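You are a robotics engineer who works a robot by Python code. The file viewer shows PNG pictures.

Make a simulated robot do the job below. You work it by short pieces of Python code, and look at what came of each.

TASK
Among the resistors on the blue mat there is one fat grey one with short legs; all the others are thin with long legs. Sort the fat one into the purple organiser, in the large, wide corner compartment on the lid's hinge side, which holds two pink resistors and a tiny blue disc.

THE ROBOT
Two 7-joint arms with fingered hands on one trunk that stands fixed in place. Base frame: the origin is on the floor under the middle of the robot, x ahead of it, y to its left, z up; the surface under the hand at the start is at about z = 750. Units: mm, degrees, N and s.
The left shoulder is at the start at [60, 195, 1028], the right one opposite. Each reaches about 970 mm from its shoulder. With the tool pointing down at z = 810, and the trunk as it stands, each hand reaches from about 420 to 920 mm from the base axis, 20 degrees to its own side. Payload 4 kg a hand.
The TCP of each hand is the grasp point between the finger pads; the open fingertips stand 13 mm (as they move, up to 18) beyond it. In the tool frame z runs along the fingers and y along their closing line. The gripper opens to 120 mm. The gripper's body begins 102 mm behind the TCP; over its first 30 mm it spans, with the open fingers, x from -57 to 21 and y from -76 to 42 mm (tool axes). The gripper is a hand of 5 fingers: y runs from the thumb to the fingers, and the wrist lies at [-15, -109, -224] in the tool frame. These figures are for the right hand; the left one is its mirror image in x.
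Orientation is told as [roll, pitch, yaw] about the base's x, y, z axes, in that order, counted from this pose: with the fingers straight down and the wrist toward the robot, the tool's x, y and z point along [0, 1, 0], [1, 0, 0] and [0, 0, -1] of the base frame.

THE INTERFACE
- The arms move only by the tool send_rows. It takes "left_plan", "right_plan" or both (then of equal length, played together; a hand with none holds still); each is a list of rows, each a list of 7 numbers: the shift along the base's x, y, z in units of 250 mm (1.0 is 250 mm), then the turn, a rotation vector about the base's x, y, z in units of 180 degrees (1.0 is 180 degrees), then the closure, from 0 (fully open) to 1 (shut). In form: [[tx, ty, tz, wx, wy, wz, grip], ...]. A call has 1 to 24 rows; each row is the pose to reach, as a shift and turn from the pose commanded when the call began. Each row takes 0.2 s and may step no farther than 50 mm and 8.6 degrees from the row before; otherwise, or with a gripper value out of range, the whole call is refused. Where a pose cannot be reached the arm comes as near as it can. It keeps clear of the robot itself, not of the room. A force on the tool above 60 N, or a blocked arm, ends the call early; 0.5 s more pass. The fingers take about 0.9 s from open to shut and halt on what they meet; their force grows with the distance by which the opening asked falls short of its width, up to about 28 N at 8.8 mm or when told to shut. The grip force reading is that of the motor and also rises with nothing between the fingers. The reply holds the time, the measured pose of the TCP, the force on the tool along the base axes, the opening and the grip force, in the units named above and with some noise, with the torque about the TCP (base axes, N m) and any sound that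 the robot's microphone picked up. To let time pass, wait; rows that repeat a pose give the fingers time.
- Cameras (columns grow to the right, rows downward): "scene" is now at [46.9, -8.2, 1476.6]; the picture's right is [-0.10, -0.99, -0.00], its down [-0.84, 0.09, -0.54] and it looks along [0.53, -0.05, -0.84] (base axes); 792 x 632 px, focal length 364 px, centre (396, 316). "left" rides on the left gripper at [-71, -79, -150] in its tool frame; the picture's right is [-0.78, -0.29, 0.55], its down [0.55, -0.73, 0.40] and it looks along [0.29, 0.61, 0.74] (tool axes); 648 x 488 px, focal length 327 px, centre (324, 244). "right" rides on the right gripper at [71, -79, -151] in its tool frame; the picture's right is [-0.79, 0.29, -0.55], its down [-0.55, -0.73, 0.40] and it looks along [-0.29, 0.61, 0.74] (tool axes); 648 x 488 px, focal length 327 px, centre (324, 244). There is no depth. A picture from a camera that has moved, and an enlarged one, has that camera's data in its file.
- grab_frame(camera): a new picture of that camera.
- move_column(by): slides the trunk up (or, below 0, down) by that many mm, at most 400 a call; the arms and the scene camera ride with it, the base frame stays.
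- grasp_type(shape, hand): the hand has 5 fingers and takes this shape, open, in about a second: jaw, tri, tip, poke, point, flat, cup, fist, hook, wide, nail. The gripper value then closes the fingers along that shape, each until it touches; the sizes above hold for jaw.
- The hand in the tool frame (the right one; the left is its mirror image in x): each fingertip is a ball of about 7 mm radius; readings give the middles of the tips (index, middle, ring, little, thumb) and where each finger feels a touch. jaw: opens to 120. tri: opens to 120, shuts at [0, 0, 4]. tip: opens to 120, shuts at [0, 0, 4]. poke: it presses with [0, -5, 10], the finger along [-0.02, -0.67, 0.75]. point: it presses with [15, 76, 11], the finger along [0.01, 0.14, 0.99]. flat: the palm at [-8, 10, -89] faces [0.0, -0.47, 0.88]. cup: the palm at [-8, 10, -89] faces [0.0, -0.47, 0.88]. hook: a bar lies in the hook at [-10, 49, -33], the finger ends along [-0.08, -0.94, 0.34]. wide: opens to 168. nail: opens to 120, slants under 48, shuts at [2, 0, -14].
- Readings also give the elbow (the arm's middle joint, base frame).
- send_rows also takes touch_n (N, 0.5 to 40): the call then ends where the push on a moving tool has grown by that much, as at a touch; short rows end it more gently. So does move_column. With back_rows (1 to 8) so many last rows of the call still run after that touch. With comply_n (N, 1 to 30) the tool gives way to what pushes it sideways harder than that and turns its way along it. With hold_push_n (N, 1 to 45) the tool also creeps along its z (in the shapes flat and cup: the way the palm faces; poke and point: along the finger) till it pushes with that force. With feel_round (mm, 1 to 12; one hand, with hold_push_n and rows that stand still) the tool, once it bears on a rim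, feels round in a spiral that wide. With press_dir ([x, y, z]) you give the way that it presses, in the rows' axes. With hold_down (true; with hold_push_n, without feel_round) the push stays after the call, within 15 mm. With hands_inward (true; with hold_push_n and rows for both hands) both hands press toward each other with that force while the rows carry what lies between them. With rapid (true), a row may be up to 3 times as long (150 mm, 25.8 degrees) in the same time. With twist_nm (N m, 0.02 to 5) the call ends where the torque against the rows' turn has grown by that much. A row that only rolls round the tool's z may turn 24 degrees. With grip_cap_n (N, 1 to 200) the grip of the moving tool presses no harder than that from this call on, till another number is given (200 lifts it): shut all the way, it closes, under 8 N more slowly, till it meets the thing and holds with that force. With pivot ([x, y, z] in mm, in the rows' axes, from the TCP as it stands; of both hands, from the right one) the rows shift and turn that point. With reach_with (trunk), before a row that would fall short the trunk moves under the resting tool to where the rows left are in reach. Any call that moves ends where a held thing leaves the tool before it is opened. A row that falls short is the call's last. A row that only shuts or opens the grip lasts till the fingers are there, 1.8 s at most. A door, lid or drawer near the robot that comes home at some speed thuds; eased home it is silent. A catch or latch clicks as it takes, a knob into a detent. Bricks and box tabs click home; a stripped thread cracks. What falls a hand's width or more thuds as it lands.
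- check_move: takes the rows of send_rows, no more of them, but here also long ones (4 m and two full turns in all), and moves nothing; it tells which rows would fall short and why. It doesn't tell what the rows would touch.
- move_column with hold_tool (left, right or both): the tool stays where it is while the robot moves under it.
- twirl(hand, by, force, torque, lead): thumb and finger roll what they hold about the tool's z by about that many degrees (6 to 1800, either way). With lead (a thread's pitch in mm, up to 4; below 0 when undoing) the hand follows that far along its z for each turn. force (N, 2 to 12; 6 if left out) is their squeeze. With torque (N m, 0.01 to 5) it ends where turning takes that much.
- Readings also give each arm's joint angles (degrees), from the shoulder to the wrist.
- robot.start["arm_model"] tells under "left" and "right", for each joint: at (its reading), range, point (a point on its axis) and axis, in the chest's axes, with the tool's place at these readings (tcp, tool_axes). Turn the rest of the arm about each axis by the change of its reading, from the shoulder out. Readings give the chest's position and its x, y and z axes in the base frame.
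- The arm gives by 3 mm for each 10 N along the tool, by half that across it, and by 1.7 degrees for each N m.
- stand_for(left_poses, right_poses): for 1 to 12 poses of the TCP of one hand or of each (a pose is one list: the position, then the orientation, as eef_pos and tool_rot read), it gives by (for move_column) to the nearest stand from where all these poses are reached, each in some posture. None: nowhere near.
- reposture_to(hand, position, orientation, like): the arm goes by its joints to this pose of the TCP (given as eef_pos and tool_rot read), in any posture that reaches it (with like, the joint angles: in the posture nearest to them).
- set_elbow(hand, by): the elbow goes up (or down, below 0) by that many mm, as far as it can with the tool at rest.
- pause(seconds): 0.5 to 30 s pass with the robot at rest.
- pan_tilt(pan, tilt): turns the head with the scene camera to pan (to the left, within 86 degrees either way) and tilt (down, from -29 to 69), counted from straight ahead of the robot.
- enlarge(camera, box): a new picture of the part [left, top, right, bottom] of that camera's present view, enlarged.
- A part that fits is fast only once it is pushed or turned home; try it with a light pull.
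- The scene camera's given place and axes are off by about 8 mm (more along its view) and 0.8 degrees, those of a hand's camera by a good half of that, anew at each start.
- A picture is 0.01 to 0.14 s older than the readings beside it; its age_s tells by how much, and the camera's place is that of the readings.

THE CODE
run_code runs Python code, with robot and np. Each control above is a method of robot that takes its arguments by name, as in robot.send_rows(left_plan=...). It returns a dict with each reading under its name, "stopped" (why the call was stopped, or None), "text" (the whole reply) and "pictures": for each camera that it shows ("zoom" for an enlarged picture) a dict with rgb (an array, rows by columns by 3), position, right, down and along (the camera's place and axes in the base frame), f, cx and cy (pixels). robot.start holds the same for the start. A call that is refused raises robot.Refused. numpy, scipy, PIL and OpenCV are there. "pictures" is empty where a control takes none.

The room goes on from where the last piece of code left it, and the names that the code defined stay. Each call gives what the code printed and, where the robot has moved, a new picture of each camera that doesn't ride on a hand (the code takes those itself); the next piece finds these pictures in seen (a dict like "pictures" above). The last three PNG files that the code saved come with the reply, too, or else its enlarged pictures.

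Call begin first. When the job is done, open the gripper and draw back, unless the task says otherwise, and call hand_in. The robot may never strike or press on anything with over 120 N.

Request:
begin()

```text
The code runs in /workdir/runs/start0.
clock: 0.0
left_eef_pos: [685.0, 144.6, 1072.7]
left_tool_rot: [0.0, 0.0, -0.1]
left_force: [1.0, -0.6, 0.2]
left_torque: [-0.04, 0.01, -0.02]
left_opening: 119.7
left_grip_force: 0.1
left_shape: jaw
left_fingertips: [[-6.2, 66.9, 4.5], [11.0, 67.9, 5.1], [28.1, 67.8, -0.3], [42.9, 69.2, -18.0], [-0.5, -66.0, 1.9]]
left_joint angles: [-22.5, 23.1, -4.7, 90.6, -40.0, 41.2, 36.8]
left_elbow: [220.4, 242.9, 1341.0]
right_eef_pos: [482.4, -356.7, 1058.9]
right_tool_rot: [0.0, 0.2, 0.0]
right_force: [-0.7, 0.7, 0.8]
right_torque: [0.05, -0.04, -0.02]
right_opening: 119.6
right_grip_force: 0.1
right_shape: jaw
right_fingertips: [[5.8, 66.4, 5.0], [-10.6, 66.6, 5.3], [-27.4, 67.7, 0.0], [-43.1, 68.7, -18.7], [0.0, -67.1, 1.6]]
right_joint angles: [22.1, -12.2, 16.3, 119.6, -17.1, 33.7, -0.8]
right_elbow: [28.0, -291.2, 1364.5]
trunk travel left (down, up): [-450.0, 140.0]
chest position: [1.9, 0.2, 1027.7]
chest axes: [[1.0, -0.0002, -0.0015], [0.0002, 1.0, 0.0004], [0.0015, -0.0004, 1.0]]
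head pan, tilt: [-5.8, 57.6]
at 0 s; pictures: scene
```

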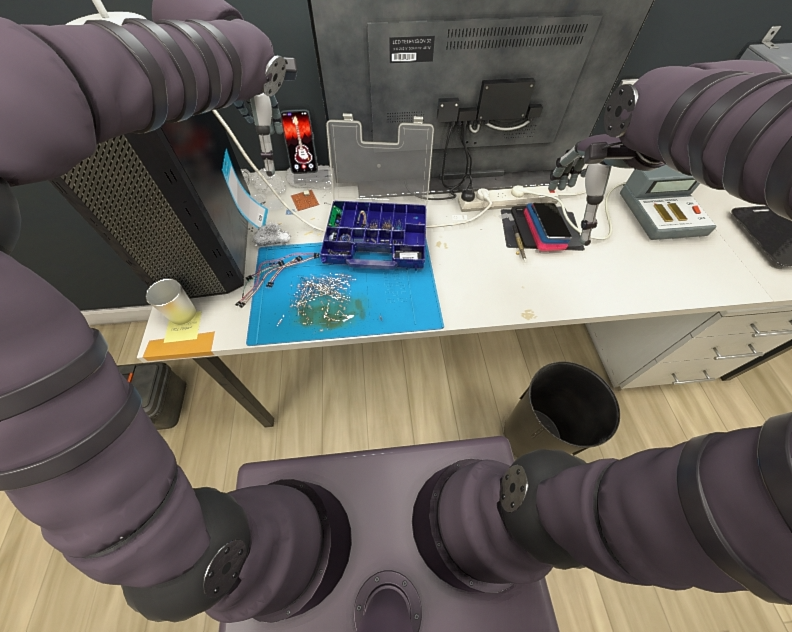

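```python
from PIL import Image
print(robot.start.keys())
print({k:v for k,v in robot.start['pictures']['scene'].items() if k!='rgb'})
r=robot.enlarge(camera='scene', box=[270,250,390,345])
Image.fromarray(r['pictures']['zoom']['rgb']).save('a.png')
print(r['text'])
r=robot.enlarge(camera='scene', box=[310,185,440,285])
Image.fromarray(r['pictures']['zoom']['rgb']).save('b.png')
print(robot.start['arm_model'])
```

```text
dict_keys(['stopped', 'text', 'clock', 'left_eef_pos', 'left_tool_rot', 'left_force', 'left_torque', 'left_opening', 'left_grip_force', 'left_shape', 'left_fingertips', 'left_joint angles', 'left_elbow', 'right_eef_pos', 'right_tool_rot', 'right_force', 'right_torque', 'right_opening', 'right_grip_force', 'right_shape', 'right_fingertips', 'right_joint angles', 'right_elbow', 'trunk travel left (down, up)', 'chest position', 'chest axes', 'head pan, tilt', 'pictures', 'arm_model'])
{'position': array([  46.9,   -8.2, 1476.6]), 'right': array([-1.009e-01, -9.949e-01, -3.000e-04]), 'down': array([-0.8404,  0.0853, -0.5352]), 'along': array([ 0.5325, -0.0537, -0.8447]), 'f': 364.3, 'cx': 396.0, 'cy': 316.0, 'age_s': 0.04}
6.60 times; it has an f, cx and cy of its own
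{'left': {'at': [-22.48, 23.15, -4.67, 90.58, -40.04, 41.2, 36.8], 'range': [[-129.0, 129.0], [-84.0, 118.0], [-147.0, 147.0], [2.0, 147.0], [-164.0, 164.0], [-115.0, 115.0], [-172.0, 172.0]], 'point': [[58.7, 138.0, -155.8], [58.4, 195.1, 0.3], [96.7, 213.5, 97.1], [219.0, 241.7, 312.7], [332.0, 203.5, 315.2], [573.3, 160.5, 270.9], [615.6, 160.5, 215.1]], 'axis': [[-0.0014, 0.3433, 0.9392], [0.3829, 0.8678, -0.3166], [-0.3619, -0.1745, -0.9158], [0.3124, 0.9028, -0.2955], [-0.8746, 0.3948, 0.2815], [0.4777, 0.8009, 0.3611], [-0.6035, 0.0005, 0.7974]], 'slides': [False, False, False, False, False, False, False], 'tcp': [682.4, 145.4, 47.5], 'tool_axes': [[0.0001, 1.0, -0.0005], [1.0, -0.0001, 0.0021], [0.0021, -0.0005, -1.0]]}, 'right': {'at': [22.13, -12.16, 16.33, 119.63, -17.06, 33.7, -0.77], 'range': [[-129.0, 129.0], [-84.0, 118.0], [-147.0, 147.0], [2.0, 147.0], [-164.0, 164.0], [-115.0, 115.0], [-172.0, 172.0]], 'point': [[58.7, -137.3, -155.7], [58.4, -194.2, 0.5], [37.7, -221.7, 100.4], [25.9, -291.8, 339.5], [144.5, -304.1, 336.2], [371.0, -370.7, 256.7], [413.2, -370.7, 200.9]], 'axis': [[0.0014, 0.3425, -0.9395], [0.3762, 0.8703, 0.3178], [-0.1966, -0.2602, 0.9453], [0.1065, 0.9528, 0.2844], [0.9445, -0.0075, -0.3286], [0.0106, 0.9999, 0.0077], [0.6034, -0.0002, -0.7974]], 'slides': [False, False, False, False, False, False, False], 'tcp': [480.0, -355.8, 33.2], 'tool_axes': [[-0.0001, 1.0, -0.0003], [1.0, 0.0001, 0.002], [0.002, -0.0003, -1.0]]}}
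at 0 s; pictures: a.png, b.png
```

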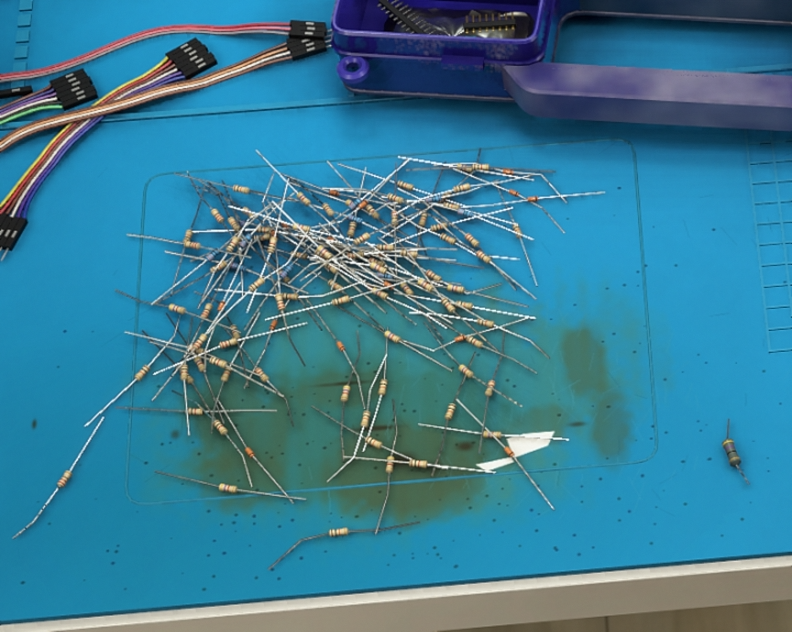

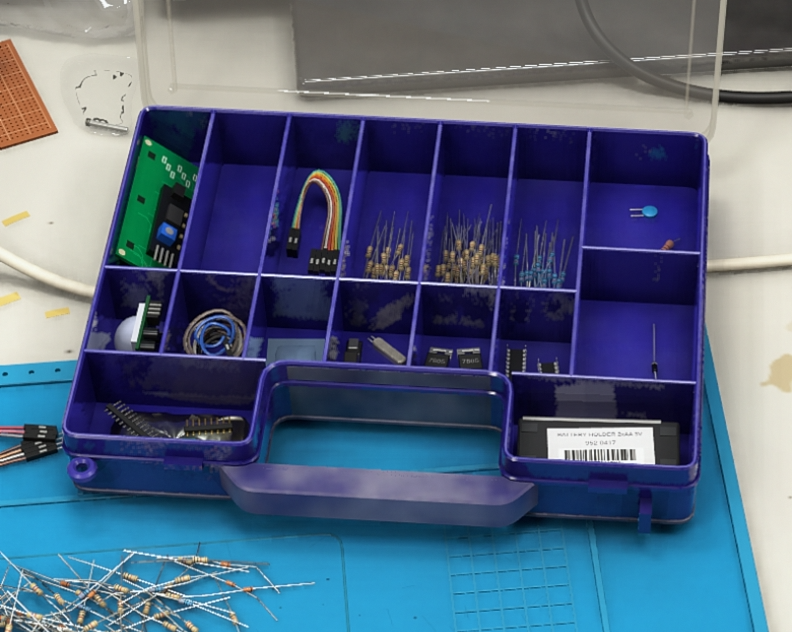

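```python
from scipy.spatial.transform import Rotation as R
def ray(p,u,v):
    d=np.array(p['along'])+np.array(p['right'])*(u-p['cx'])/p['f']+np.array(p['down'])*(v-p['cy'])/p['f']
    return np.array(p['position'],float), d/np.linalg.norm(d)
def hit(p,u,v,z):
    o,d=ray(p,u,v); return o+d*(z-o[2])/d[2]
def proj(p,X):
    d=np.array(X,float)-p['position']; a=d@p['along']
    return np.array([p['cx']+p['f']*(d@p['right'])/a, p['cy']+p['f']*(d@p['down'])/a])
def save(p,n): Image.fromarray(p['rgb']).save(n)
np.set_printoptions(precision=1,suppress=True)
zb=r['pictures']['zoom']
for z in (750,790):
  for uv in [(590,132),(706,135),(700,252),(582,248),(650,211),(670,243),(145,108),(65,445),(695,475)]:
    print(z,uv,hit(zb,*uv,z))
r=robot.enlarge(camera='scene', box=[366,306,396,330]); z1=r['pictures']['zoom']; save(z1,'a.png')
r=robot.enlarge(camera='scene', box=[395,195,440,235]); z2=r['pictures']['zoom']; save(z2,'b.png')
r=robot.enlarge(camera='scene', box=[230,90,520,350]); z3=r['pictures']['zoom']; save(z3,'c.png')
print(hit(robot.start['pictures']['scene'],381,318.5,753))
```

```text
750 (590, 132) [ 885.1 -124.8  750. ]
750 (706, 135) [ 877.4 -180.   750. ]
750 (700, 252) [ 799.4 -165.8  750. ]
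750 (582, 248) [ 807.4 -112.   750. ]
750 (650, 211) [ 828.5 -146.4  750. ]
750 (670, 243) [ 806.6 -152.8  750. ]
750 (145, 108) [923.9  87.7 750. ]
750 (65, 445) [710.7 124.3 750. ]
750 (695, 475) [ 666.3 -144.4  750. ]
790 (590, 132) [ 839.  -118.4  790. ]
790 (706, 135) [ 831.7 -170.5  790. ]
790 (700, 252) [ 757.9 -157.1  790. ]
790 (582, 248) [ 765.6 -106.3  790. ]
790 (650, 211) [ 785.4 -138.8  790. ]
790 (670, 243) [ 764.7 -144.9  790. ]
790 (145, 108) [875.6  82.4 790. ]
790 (65, 445) [674.2 117.  790. ]
790 (695, 475) [ 632.2 -136.9  790. ]
[499.7 -18.6 753. ]
at 0 s; pictures: a.png, b.png, c.png
```

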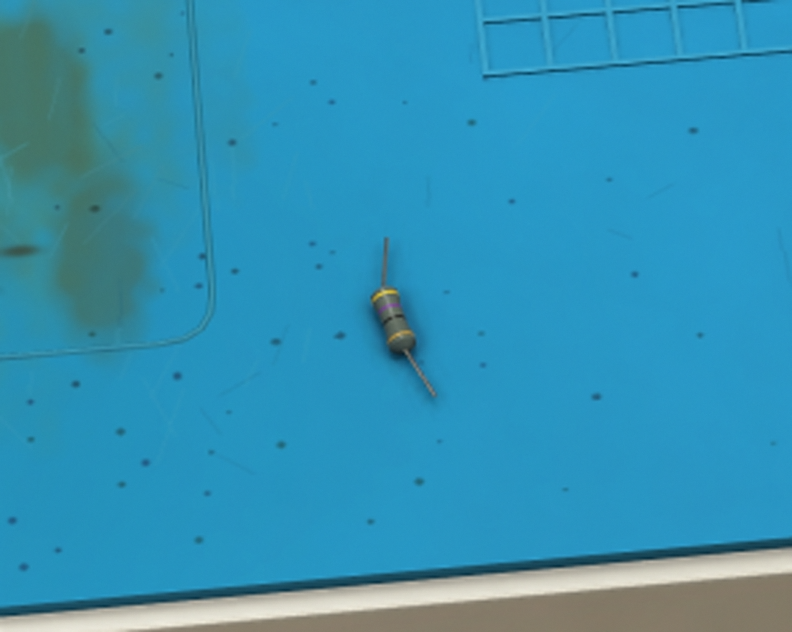

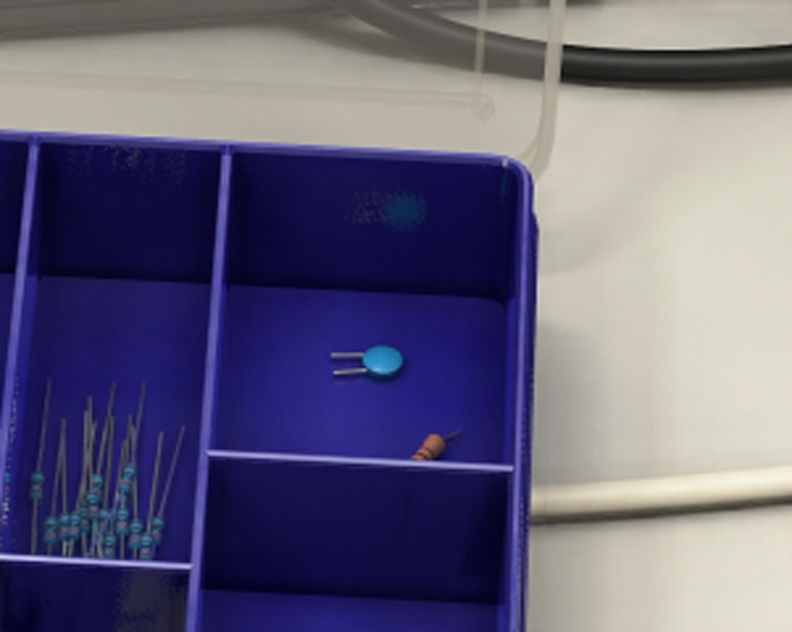

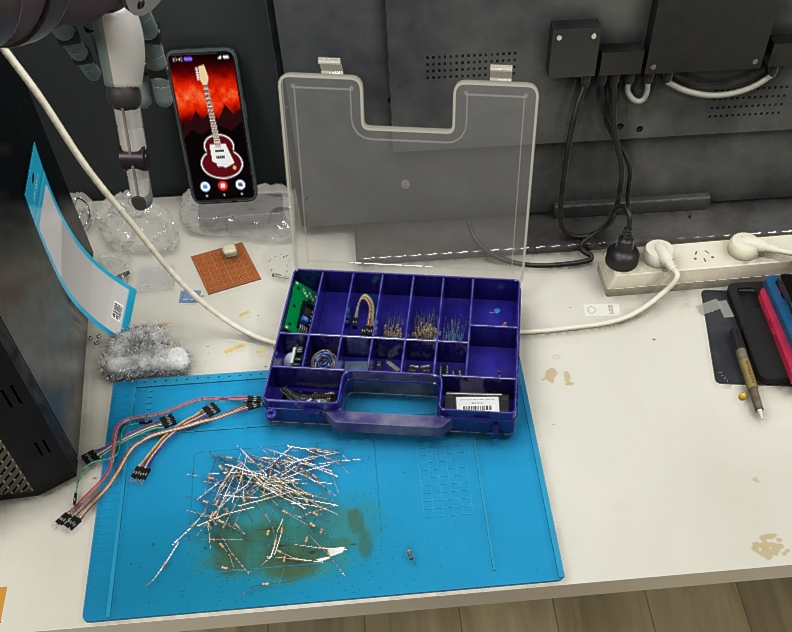

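```python
print(z1['f'])
a=hit(z1,384,290,755);b=hit(z1,403,350,755);print(a,b,np.linalg.norm(a-b),np.degrees(np.arctan2(*(a-b)[[1,0]])))
print(np.linalg.norm(hit(z1,378,322,755)-hit(z1,407,315,755)))
print(hit(z1,387,238,753),hit(z1,435,396,753))
for yaw in (0,45,90,100,110):
    print(yaw,robot.stand_for(right_poses=[[500,-18,760,0,0,yaw],[500,-18,860,0,0,yaw]])['text'])
for yaw in (0,45,90):
    print(yaw,robot.stand_for(right_poses=[[795,-138,800,0,0,yaw],[795,-138,900,0,0,yaw]])['text'])
r=robot.grab_frame(camera='right'); save(r['pictures']['right'],'a.png')
r=robot.grab_frame(camera='left'); save(r['pictures']['left'],'b.png')
```

```text
5829.3
[504.5 -17.3 755. ] [493.9 -19.2 755. ] 10.757133467565316 10.42879241157921
4.376109935095461
[514.8 -18.4 753. ] [486.9 -23.2 753. ]
0 by: 0.0
45 by: 0.0
90 by: 0.0
100 by: 0.0
110 by: 0.0
0 by: 0.0
45 by: 0.0
90 by: None
at 0 s; pictures: scene, a.png, b.png
```

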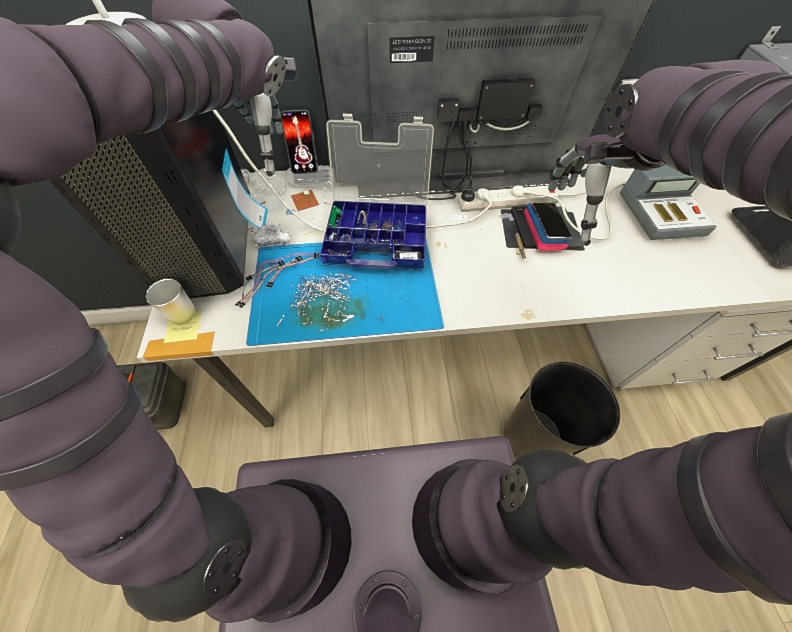

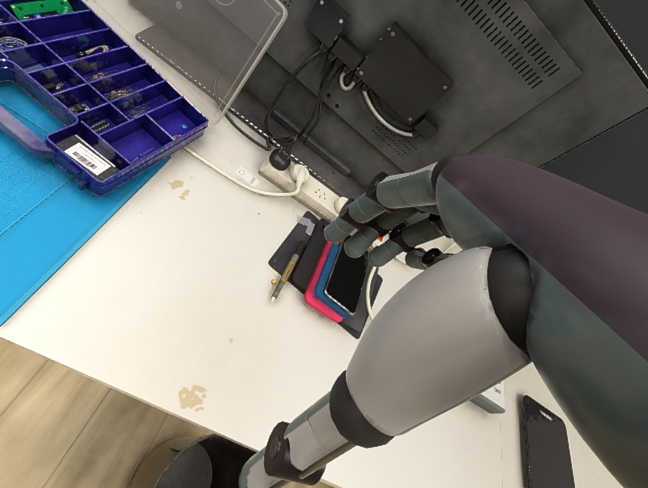

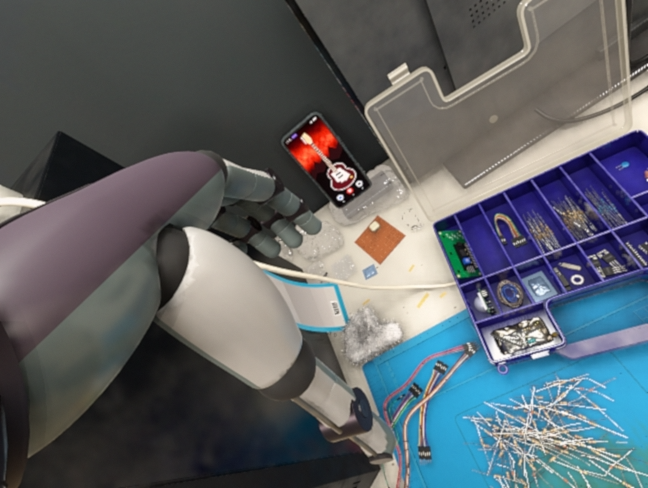

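```python
R0=np.array([[0,1,0],[1,0,0],[0,0,-1]],float).T
def Rm(rpy): return R.from_euler('xyz',rpy,degrees=True)
last=robot.pause(seconds=0.5)
def show(r,h='right'):
    print('t',r['clock'],'stop',r['stopped'],'pos',r[h+'_eef_pos'],'rot',r[h+'_tool_rot'],'F',r[h+'_force'],'open',r[h+'_opening'],'gf',r[h+'_grip_force'])
def rows_to(pos,rpy,grip,step=30,astep=6,h='right'):
    p0=np.array(last[h+'_eef_pos']); r0=Rm(last[h+'_tool_rot'])
    d=np.array(pos,float)-p0; w=(Rm(rpy)*r0.inv()).as_rotvec(degrees=True) if rpy is not None else np.zeros(3)
    n=int(max(1,np.ceil(np.linalg.norm(d)/step),np.ceil(np.linalg.norm(w)/astep)))
    return [list(d*k/n/250)+list(w*k/n/180)+[grip] for k in range(1,n+1)]
def goto(pos,rpy,grip,step=30,astep=6,h='right',**kw):
    global last
    rows=rows_to(pos,rpy,grip,step,astep,h)
    assert len(rows)<=24,len(rows)
    last=robot.send_rows(**{h+'_plan':rows},**kw); show(last,h); return last
def rel(d,grip,n=1,w=(0,0,0),h='right',hold=0,**kw):
    global last
    rows=[list(np.array(d,float)*k/n/250)+list(np.array(w,float)*k/n/180)+[grip] for k in range(1,n+1)]
    rows+= [rows[-1]]*hold
    last=robot.send_rows(**{h+'_plan':rows},**kw); show(last,h); return last
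def cam(c,n=None):
    p=robot.grab_frame(camera=c)['pictures'][c]
    if n: save(p,n)
    return p
def zoom(c,box,n=None):
    p=robot.enlarge(camera=c,box=[int(round(x)) for x in box])['pictures']['zoom']
    if n: save(p,n)
    return p
def zoomat(c,X,half,n=None):
    p=cam(c); u,v=proj(p,X); return zoom(c,[u-half,v-half*.76,u+half,v+half*.76],n)
def tri(obs):
    A=np.zeros((3,3));b=np.zeros(3)
    for p,u,v in obs:
        o,d=ray(p,u,v);M=np.eye(3)-np.outer(d,d);A+=M;b+=M@o
    X=np.linalg.solve(A,b)
    return X,[np.linalg.norm(np.cross(X-ray(*ob)[0],ray(*ob)[1])) for ob in obs]
pr0=cam('right');pl0=cam('left')
print(tri([(z3,284,76),(pl0,367,104)]), tri([(z3,538,88),(pr0,288,12)]))
print(tri([(zb,706,135),(pr0,207,121),(pl0,645,133)]))
print(robot.check_move(right_plan=rows_to([700,-200,1030],[0,0,0],0))['text'])
goto([700,-200,1030],[0,0,0],0)
p1=cam('right','a.png')
```

```text
(array([913.3,  59.8, 998.1]), [np.float64(6.364104578940202), np.float64(6.364104578940305)]) (array([ 933.2, -193.8,  958.3]), [np.float64(3.682638474757643), np.float64(3.682638474757496)])
(array([ 823.8, -175.5,  794.2]), [np.float64(6.5587275428061265), np.float64(4.197839426040346), np.float64(3.219182551019665)])
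every row is in reach
right fingertips at the last pose, as now bent (base frame): [[767.0, -193.0, 1026.0], [767.0, -210.0, 1026.0], [768.0, -227.0, 1031.0], [769.0, -242.0, 1049.0], [633.0, -199.0, 1029.0]]
t 3.6 stop None pos [700.6, -199.6, 1031.2] rot [0.0, 0.1, 0.0] F [-0.4, -0.3, -0.5] open 119.7 gf 0.0
at 4 s; pictures: scene, a.png
```

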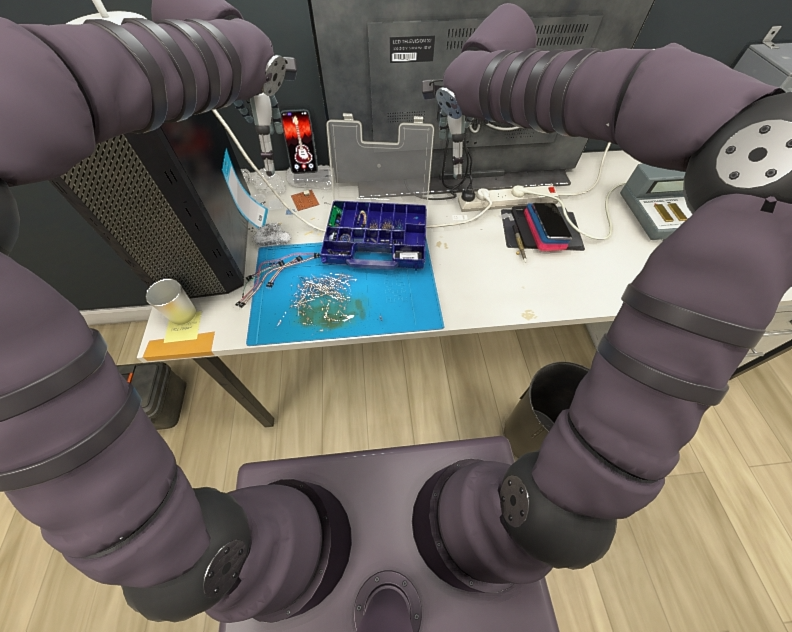

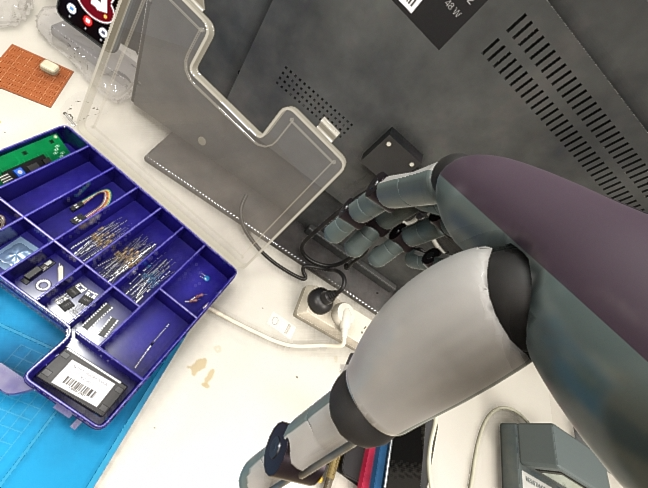

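```python
z4=zoom('right',[140,225,260,335],'a.png')
last=robot.grasp_type(shape='nail',hand='right'); print(last['text'])
for g in (0.6,0.8,0.87,1.0):
    rel([0,0,0],g,hold=1); print(g,last['right_fingertips'])
cam('right','b.png')
rel([0,0,0],0.85,hold=1); print(last['right_fingertips'])
cam('right','c.png')
```

```text
clock: 4.5
left_eef_pos: [684.9, 144.8, 1072.8]
left_tool_rot: [0.0, 0.0, -0.1]
left_force: [0.0, -0.1, 0.6]
left_torque: [-0.01, -0.02, -0.01]
left_opening: 119.7
left_grip_force: 0.0
left_shape: jaw
left_fingertips: [[-6.2, 66.9, 4.5], [11.0, 67.9, 5.1], [28.1, 67.8, -0.3], [42.9, 69.2, -18.0], [-0.5, -66.0, 1.9]]
left_joint angles: [-22.6, 23.0, -4.7, 90.7, -40.0, 41.3, 36.8]
left_elbow: [223.3, 240.7, 1345.0]
right_eef_pos: [700.5, -199.6, 1031.4]
right_tool_rot: [0.0, 0.1, 0.0]
right_force: [0.0, 0.2, 0.2]
right_torque: [-0.01, 0.01, 0.03]
right_opening: 120.0
right_grip_force: 0.1
right_shape: nail
right_fingertips: [[-0.2, 66.9, 4.9], [-9.2, -5.6, -50.0], [-24.4, -11.4, -61.3], [-37.9, -12.8, -69.3], [-0.7, -67.1, 0.9]]
right_joint angles: [8.5, 24.7, 25.4, 94.5, -57.0, 40.6, 42.6]
right_elbow: [241.7, -311.0, 1312.6]
trunk travel left (down, up): [-450.0, 140.0]
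chest position: [1.5, -0.9, 1027.6]
chest axes: [[1.0, 0.0, -0.0022], [0.0, 1.0, 0.0002], [0.0022, -0.0002, 1.0]]
head pan, tilt: [-5.8, 57.6]
t 6.5 stop None pos [700.5, -199.5, 1031.3] rot [0.0, 0.1, 0.0] F [0.0, 0.2, 0.2] open 48.3 gf 0.1
0.6 [[-0.1, 29.8, -14.3], [-8.0, -7.0, -56.3], [-23.8, -10.9, -66.6], [-37.2, -10.7, -73.0], [0.6, -31.6, -11.9]]
t 7.8 stop None pos [700.5, -199.5, 1031.3] rot [0.0, 0.1, 0.0] F [0.6, 0.2, 0.2] open 25.9 gf 0.0
0.8 [[0.3, 20.1, -12.8], [-9.1, -7.3, -56.1], [-23.6, -10.0, -66.1], [-37.2, -10.7, -73.0], [-0.6, -20.8, -14.0]]
t 8.8 stop None pos [700.5, -199.6, 1031.3] rot [0.0, 0.1, 0.0] F [-0.1, -0.1, 0.1] open 15.8 gf 0.0
0.87 [[1.9, 15.0, -12.8], [-8.5, -8.0, -56.2], [-23.6, -10.0, -66.1], [-37.2, -10.7, -73.0], [1.3, -16.7, -13.5]]
t 10.5 stop None pos [700.5, -199.6, 1031.3] rot [0.0, 0.1, 0.0] F [0.5, -0.3, 0.0] open 0.0 gf 27.6
1.0 [[4.4, 1.2, -14.0], [-7.9, -8.7, -58.6], [-23.9, -9.7, -68.0], [-36.6, -11.2, -75.8], [1.6, -6.6, -13.9]]
t 11.7 stop None pos [700.5, -199.5, 1031.3] rot [0.0, 0.1, 0.0] F [0.0, 1.0, -0.1] open 17.8 gf 0.0
[[1.2, 17.2, -13.4], [-8.5, -8.3, -55.7], [-23.4, -10.0, -65.7], [-36.7, -11.5, -73.3], [1.0, -17.3, -14.0]]
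at 12 s; pictures: scene, a.png, b.png, c.png
```

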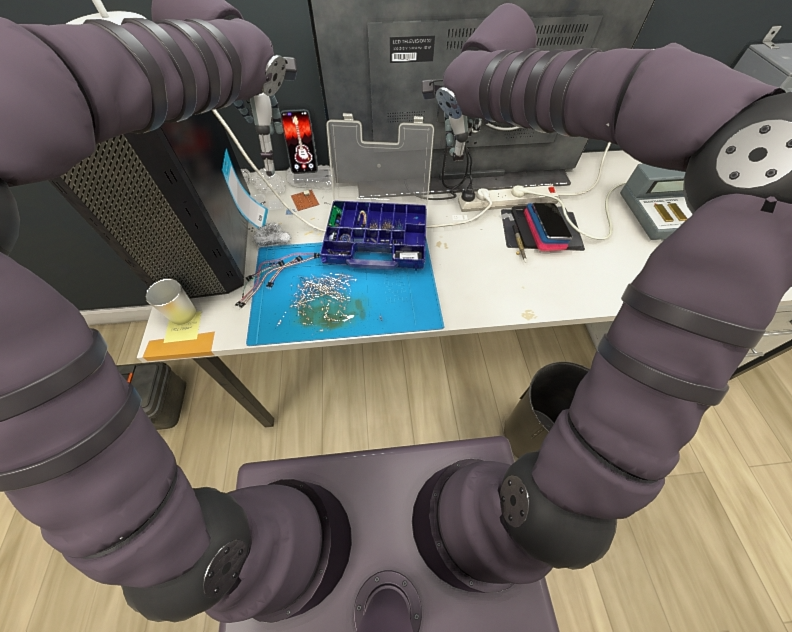

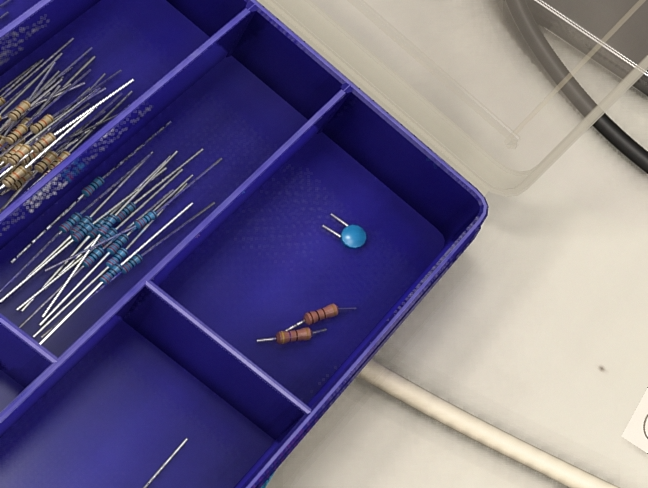

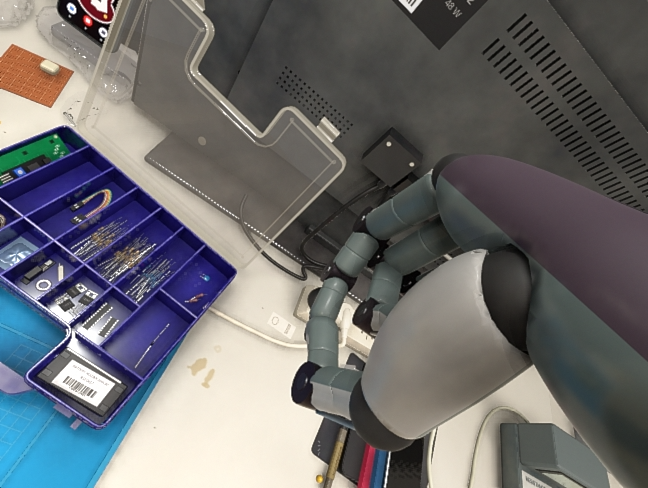

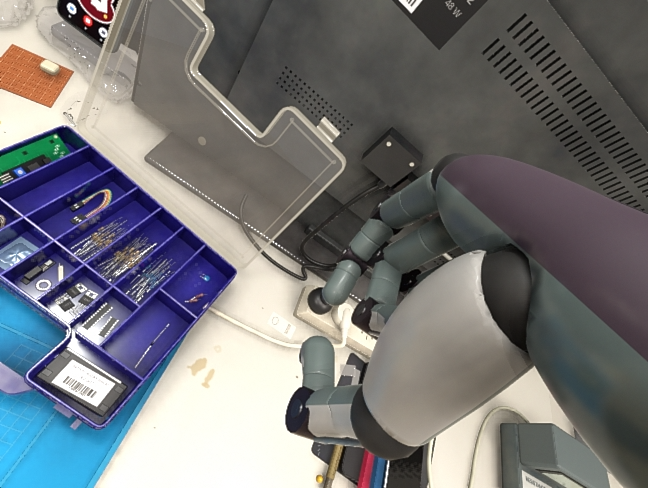

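```python
for a,b in [((227,148),(347,88)),((515,467),(311,410)),((208,453),(148,284)),((383,360),(354,236)),((35,139),(252,4)),((191,567),(55,363))]:
    print(tri([(z2,*a),(z4,*b)]))
print(tri([(z3,538,88),(p1,346,160)]))
goto([600,-150,1000],[0,0,30],0.85)
print(robot.check_move(right_plan=rows_to([500,-18,880],[0,0,100],0.85))['text'])
```

```text
(array([ 834.6, -123.6,  793.2]), [np.float64(5.9696197747252295), np.float64(5.969619774725244)])
(array([ 747.1, -161.2,  799.6]), [np.float64(5.864315440775008), np.float64(5.864315440774928)])
(array([ 756.9, -111.3,  796.8]), [np.float64(6.015664322097943), np.float64(6.015664322097948)])
(array([ 807.5, -148.8,  768.1]), [np.float64(6.078400408349934), np.float64(6.078400408349961)])
(array([843.8, -89.9, 789.6]), [np.float64(5.211695979554286), np.float64(5.2116959795543565)])
(array([ 729.5, -105.1,  798.4]), [np.float64(5.819650509197181), np.float64(5.819650509197201)])
(array([ 936.5, -198.9,  953.1]), [np.float64(5.095586071524723), np.float64(5.095586071524547)])
t 13.6 stop None pos [599.0, -149.9, 1001.5] rot [-0.1, -0.5, 30.1] F [-0.2, -0.1, 0.1] open 17.9 gf 0.2
every row is in reach
right fingertips at the last pose, as now bent (base frame): [[496.0, -1.0, 891.0], [510.0, -24.0, 934.0], [525.0, -23.0, 944.0], [538.0, -22.0, 951.0], [502.0, -35.0, 892.0]]
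at 14 s; pictures: scene
```

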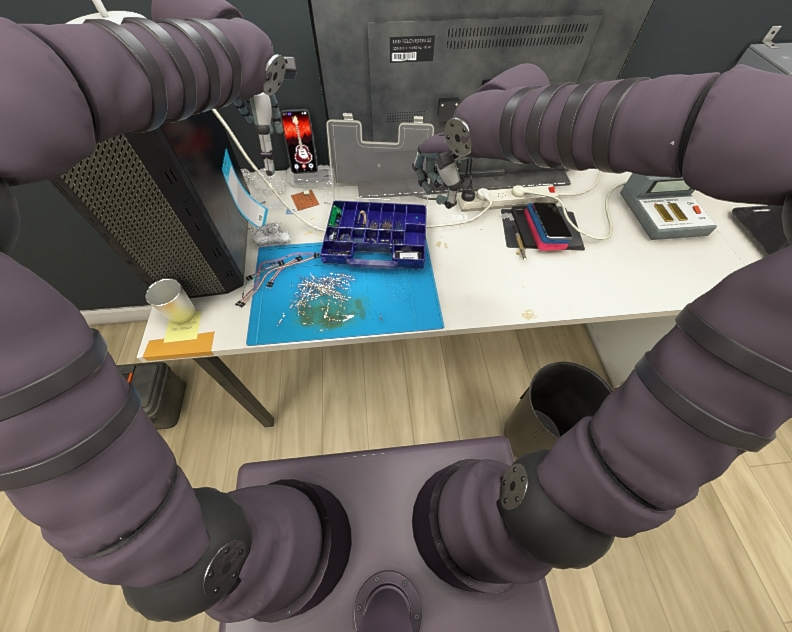

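```python
p2=cam('right','b.png')
goto([500,-18,880],[0,0,100],0.85)
last=robot.pause(seconds=0.5); show(last)
p3=cam('right','a.png')
z5=zoomat('right',[500,-18,755],54,'c.png')
print(last['right_joint angles'],last['right_elbow'])
```

```text
t 16.6 stop None pos [501.2, -17.8, 877.6] rot [0.0, 0.2, 99.8] F [-0.8, 0.5, 0.1] open 17.9 gf 0.0
t 17.1 stop None pos [501.1, -17.8, 877.8] rot [0.1, 0.1, 99.8] F [0.4, 0.1, 0.2] open 17.9 gf 0.0
[31.5, 44.2, 64.1, 113.0, -30.2, 46.7, -53.3] [299.4, -375.1, 1219.4]
at 17 s; pictures: scene, b.png, a.png, c.png
```

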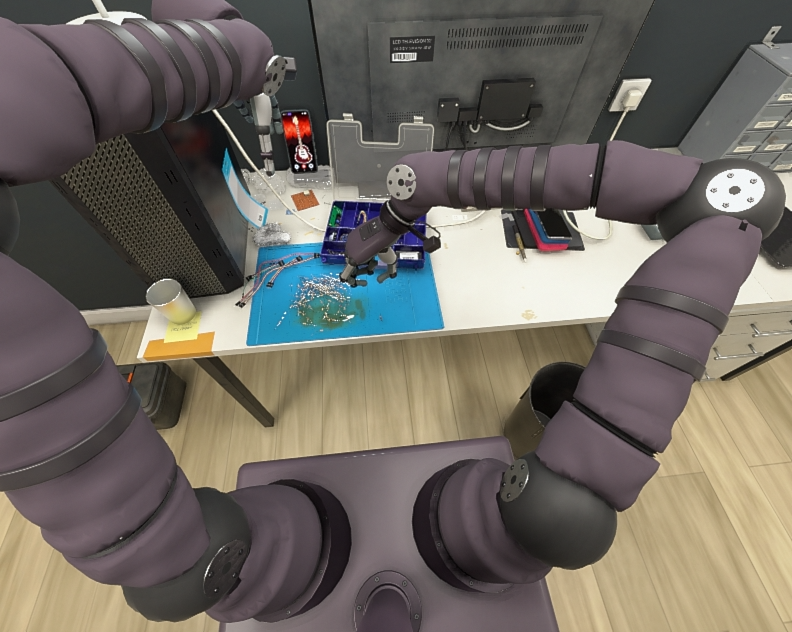

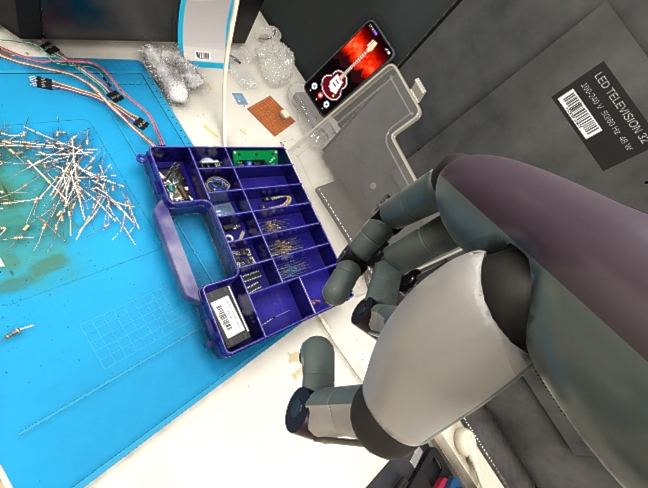

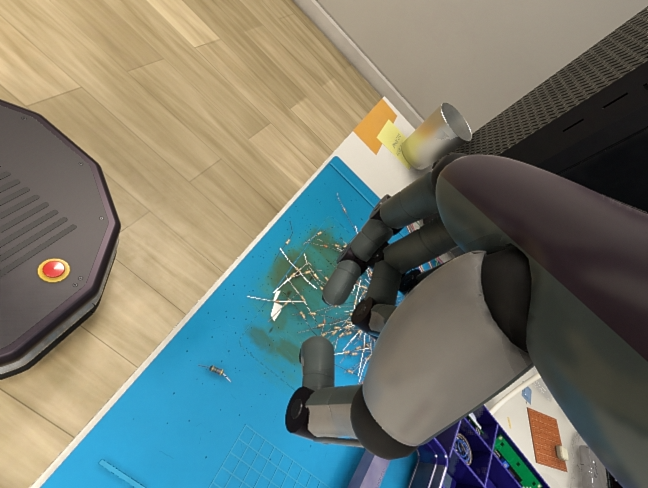

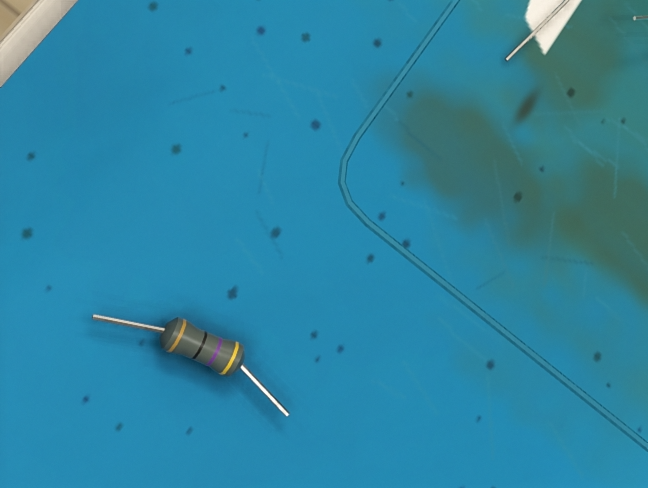

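```python
import cv2
print(hit(z5,202,347,755), tri([(z5,202,347),(p2,16,331)]), tri([(z5,202,347),(z1,393,320)]))
X0=hit(z5,202,347,755)
views=[]
def take(X,half=54):
    global last
    last=robot.pause(seconds=0.7)
    p=cam('right'); u,v=proj(p,X)
    z=zoom('right',[u-half,v-half*.753,u+half,v+half*.753])
    views.append(dict(p=p,z=z,pos=np.array(last['right_eef_pos']),rot=np.array(last['right_tool_rot'])))
    print('view',len(views)-1,u,v)
take(X0)
for pos,rpy in [([490,-90,870],[0,0,100]),([540,-60,870],[0,0,100]),([470,-60,870],[0,0,60]),([450,-30,870],[0,0,20]),([470,-40,860],[15,0,60]),([470,-40,860],[0,-15,60]),([490,-30,820],[0,0,100])]:
    rows=rows_to(pos,rpy,0.85); t=robot.check_move(right_plan=rows)['text']
    if not t.startswith('every'): print('skip',t); continue
    goto(pos,rpy,0.85); take(X0)
ims=[cv2.resize(v['z']['rgb'],(432,325)) for v in views]
while len(ims)<9: ims.append(np.zeros_like(ims[0]))
Image.fromarray(np.vstack([np.hstack(ims[i*3:i*3+3]) for i in range(3)])).save('a.png')
```

```text
[494.4 -37.8 755. ] (array([488.8, -41.3, 786.1]), [np.float64(4.141317493963577), np.float64(4.141317493963597)]) (array([502. , -25.9, 740.5]), [np.float64(9.229146527995796), np.float64(9.229146527995821)])
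view 0 216.52509782080975 370.28990691873736
t 18.9 stop None pos [488.1, -89.2, 871.1] rot [0.0, 0.1, 99.9] F [-0.6, 0.0, 0.4] open 17.9 gf 0.1
view 1 279.5722380567404 306.89403533931704
t 20.7 stop None pos [540.9, -60.9, 868.6] rot [0.0, 0.1, 100.3] F [0.2, 0.3, 0.4] open 17.9 gf 0.1
view 2 214.7565454403653 292.21072208133285
t 23.3 stop None pos [469.9, -58.9, 871.5] rot [-0.1, -0.1, 60.0] F [0.8, -0.6, 0.7] open 17.9 gf 0.1
view 3 266.7021903319065 321.66423633110276
t 26.4 stop None pos [451.4, -29.5, 868.5] rot [0.2, -0.3, 19.9] F [0.1, -1.3, 0.6] open 17.9 gf 0.1
view 4 282.76985770804447 321.59629944909057
t 29.5 stop None pos [469.9, -41.6, 860.6] rot [15.3, 0.1, 59.9] F [-0.2, -0.3, -0.1] open 17.9 gf 0.0
view 5 306.21063310335046 353.3919114116246
t 31.8 stop None pos [468.4, -40.1, 860.5] rot [-0.3, -14.9, 59.9] F [-0.3, 0.3, 0.7] open 17.9 gf 0.1
view 6 260.2274040435552 375.06357360073224
t 34.8 stop None pos [491.6, -30.0, 820.6] rot [0.0, 0.1, 100.1] F [0.7, -0.3, 0.0] open 17.9 gf 0.1
view 7 264.239286299452 351.8255495883298
at 35 s; pictures: scene, a.png
```

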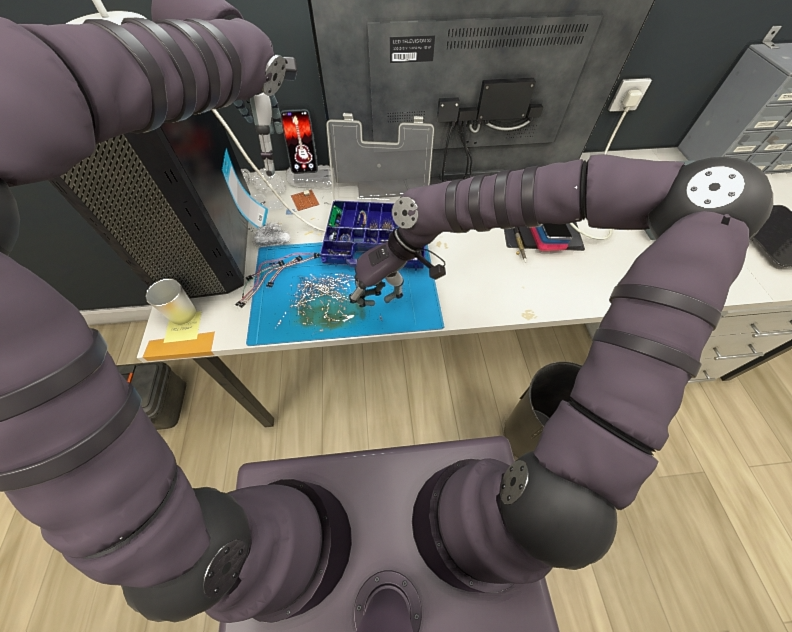

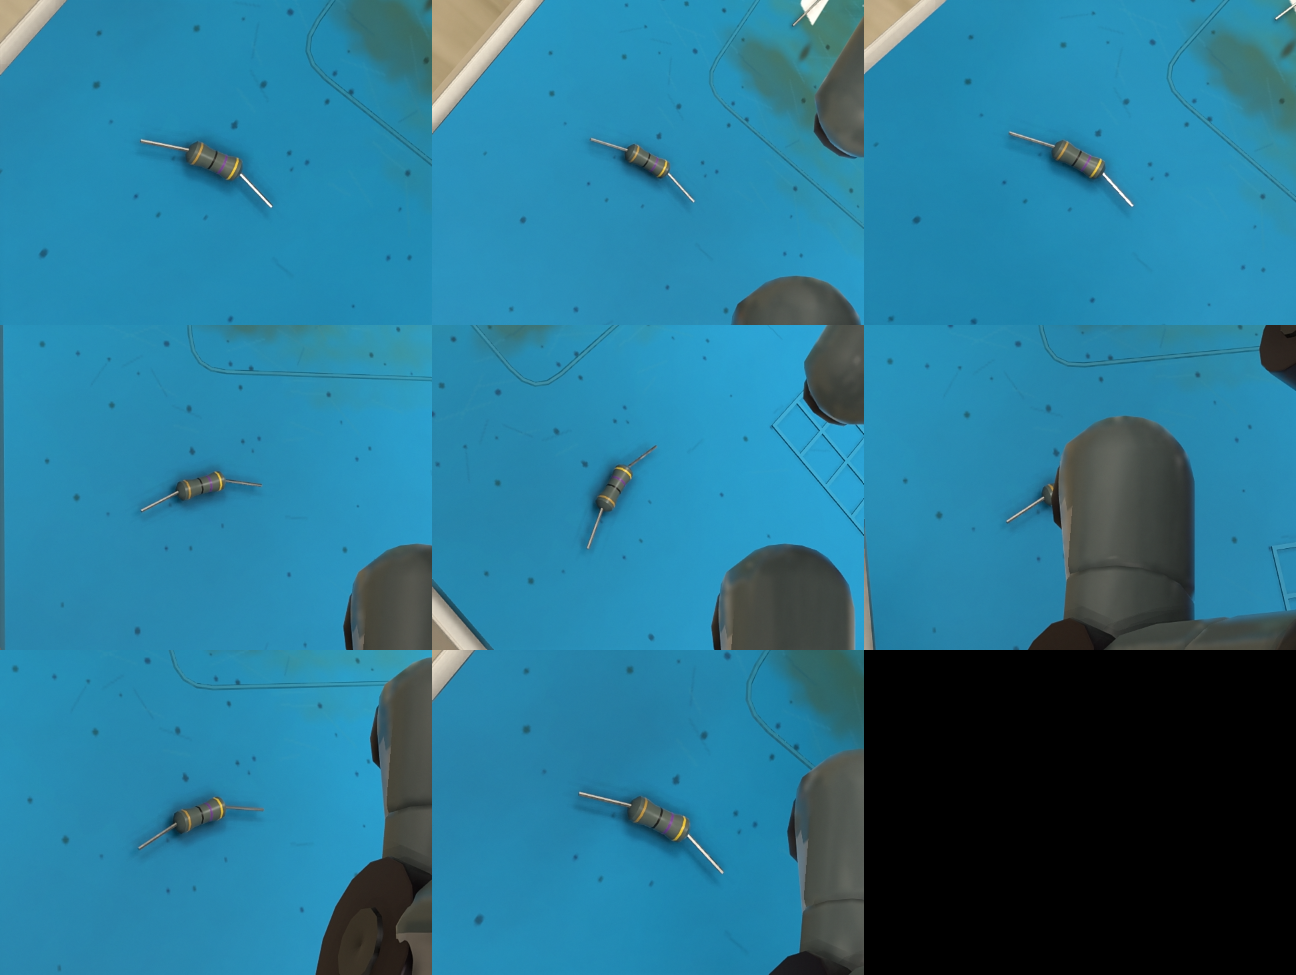

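```python
from scipy.optimize import least_squares
print(views[0]['z']['rgb'].shape)
# mosaic px: near leg tip, far leg tip, body centre, spot
M={0:[(141,141),(271,206),(214,160.5),(234,125)],
1:[(591,139),(694,201),(647.5,161),(665,133)],
2:[(1010,132),(1133,206),(1079,160),(1098,133)],
3:[(141,511),(261,485),(200.5,486),(189,467)],
4:[(588,548),(655,446),(614.5,488),(591,479)],
5:[(1007,521),None,None,None],
6:[(138,849),(262,809),(200,814),(185,778)],
7:[(580,794),(722,873),(659,818.5),(676,780)]}
def corr(p,x):
    # mount error in the camera's own axes
    C=np.array([p['right'],p['down'],p['along']]).T
    C2=C@R.from_rotvec(np.radians(x[3:6])).as_matrix()
    q=dict(p); q['position']=p['position']+C@x[:3]; q['right'],q['down'],q['along']=C2.T; return q
obs=[]
for i,l in M.items():
    for j,uv in enumerate(l):
        if uv: obs.append((views[i]['z'],j,(uv[0]-432*(i%3))*1.5,(uv[1]-325*(i//3))*488/325))
for j in range(4): print(tri([(p,u,v) for p,k,u,v in obs if k==j]))
def res(x):
    o=[]
    for p,j,u,v in obs:
        q=corr(p,x); X=x[6+3*j:9+3*j]
        o+=list((proj(q,X)-[u,v])*np.linalg.norm(X-q['position'])/p['f']/0.4)
    return np.r_[o,x[:3]/3,x[3:6]/0.4]
s=least_squares(res,np.r_[np.zeros(6),np.tile(X0,4)])
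np.set_printoptions(precision=2)
print(s.x[:6],s.x[6:].reshape(4,3),np.std(s.fun[:-6])*0.4)
print(np.sqrt(np.diag(np.linalg.inv(s.jac.T@s.jac))))
mx=s.x[:6]
```

```text
(488, 648, 3)
(array([481.1, -39.8, 746.3]), [np.float64(0.9872674507867994), np.float64(1.923929216043201), np.float64(1.4981320091344497), np.float64(0.8571112867223633), np.float64(2.388732810528335), np.float64(1.4234435984943683), np.float64(0.8052107325423169), np.float64(3.178311460512093)])
(array([510.8, -34.6, 746.1]), [np.float64(1.0265449090363221), np.float64(1.73801156215605), np.float64(1.4394212212575328), np.float64(0.930052087380031), np.float64(2.611653942957328), np.float64(0.6658539969391258), np.float64(3.17327476758852)])
(array([495.6, -34.5, 746.4]), [np.float64(0.9334440742710649), np.float64(1.6346971878621392), np.float64(1.3149630229682545), np.float64(1.057147070418169), np.float64(2.560543288629543), np.float64(0.7120322578976891), np.float64(2.971675906107691)])
(array([493.8, -28. , 747.5]), [np.float64(0.8289622570522348), np.float64(3.461725183919437), np.float64(0.9443665854990063), np.float64(3.519013266548544), np.float64(4.055669209672401), np.float64(0.6357014149876069), np.float64(3.3475639431051607)])
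[-3.5  -5.87  6.3  -0.34  0.84 -0.41] [[480.05 -36.29 754.64]
 [508.39 -31.45 754.58]
 [493.76 -31.32 754.85]
 [492.   -25.03 755.83]] 0.675103039786259
[0.95 0.94 0.71 0.17 0.16 0.15 0.24 0.24 0.92 0.28 0.26 0.92 0.26 0.25
 0.91 0.25 0.25 0.91]
at 35 s; pictures: none, as the robot has not moved
```

```python
obs=[o for o in obs if o[1]<3]
s=least_squares(res,np.r_[np.zeros(6),np.tile(X0,3)])
print(s.x[:6],s.x[6:].reshape(3,3),np.std(s.fun[:-6])*0.4)
print(np.sqrt(np.diag(np.linalg.inv(s.jac.T@s.jac))))
print(s.fun[:-6].reshape(-1,2)*.4)
mx=s.x[:6]; XR=s.x[12:15]
def tool2base(v,r=None):
    r=r or last
    return np.array(r['right_eef_pos'])+Rm(r['right_tool_rot']).apply(R0@np.array(v,float))
last=robot.pause(seconds=0.5)
z6=zoom('right',[240,250,400,410])
def mark(p,pts,n):
    im=p['rgb'].copy()
    for X,rad,c in pts:
        u,v=proj(p,X); rr=rad*p['f']/((np.array(X)-p['position'])@p['along'])
        cv2.circle(im,(int(round(u)),int(round(v))),max(2,int(rr)),c,1)
    Image.fromarray(im).save(n)
ft=last['right_fingertips']; print(ft)
mark(corr(z6,mx),[(tool2base(ft[0]),7,(255,0,0)),(tool2base(ft[4]),7,(255,0,0)),(XR,2,(255,255,0))],'a.png')
mark(z6,[(tool2base(ft[0]),7,(255,0,0)),(tool2base(ft[4]),7,(255,0,0)),(XR,2,(255,255,0))],'b.png')
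```

```text
[-4.24 -4.88  6.81 -0.33  0.96 -0.45] [[480.47 -36.69 753.64]
 [508.85 -31.86 753.67]
 [494.22 -31.72 753.89]] 0.41594494471078536
[1.04 1.03 0.79 0.19 0.18 0.17 0.25 0.26 0.99 0.29 0.27 0.98 0.27 0.27
 0.98]
[[ 0.05  0.63]
 [ 0.26  0.65]
 [ 0.18  0.71]
 [ 0.    0.21]
 [-0.12  0.17]
 [ 0.04  0.09]
 [ 0.16  0.3 ]
 [ 0.29  0.18]
 [ 0.29 -0.02]
 [-0.17 -0.72]
 [-0.39 -0.73]
 [-0.23 -0.82]
 [ 0.65  0.56]
 [ 0.78  0.36]
 [ 0.68  0.37]
 [-0.09 -0.47]
 [-0.37 -0.28]
 [-0.45 -0.23]
 [-0.6  -0.14]
 [-0.35 -0.31]
 [-0.31 -0.48]
 [-0.3  -0.2 ]]
[[1.2, 17.2, -13.4], [-8.5, -8.3, -55.7], [-23.4, -10.0, -65.7], [-36.7, -11.5, -73.3], [1.0, -17.3, -14.0]]
at 36 s; pictures: scene, a.png, b.png
```

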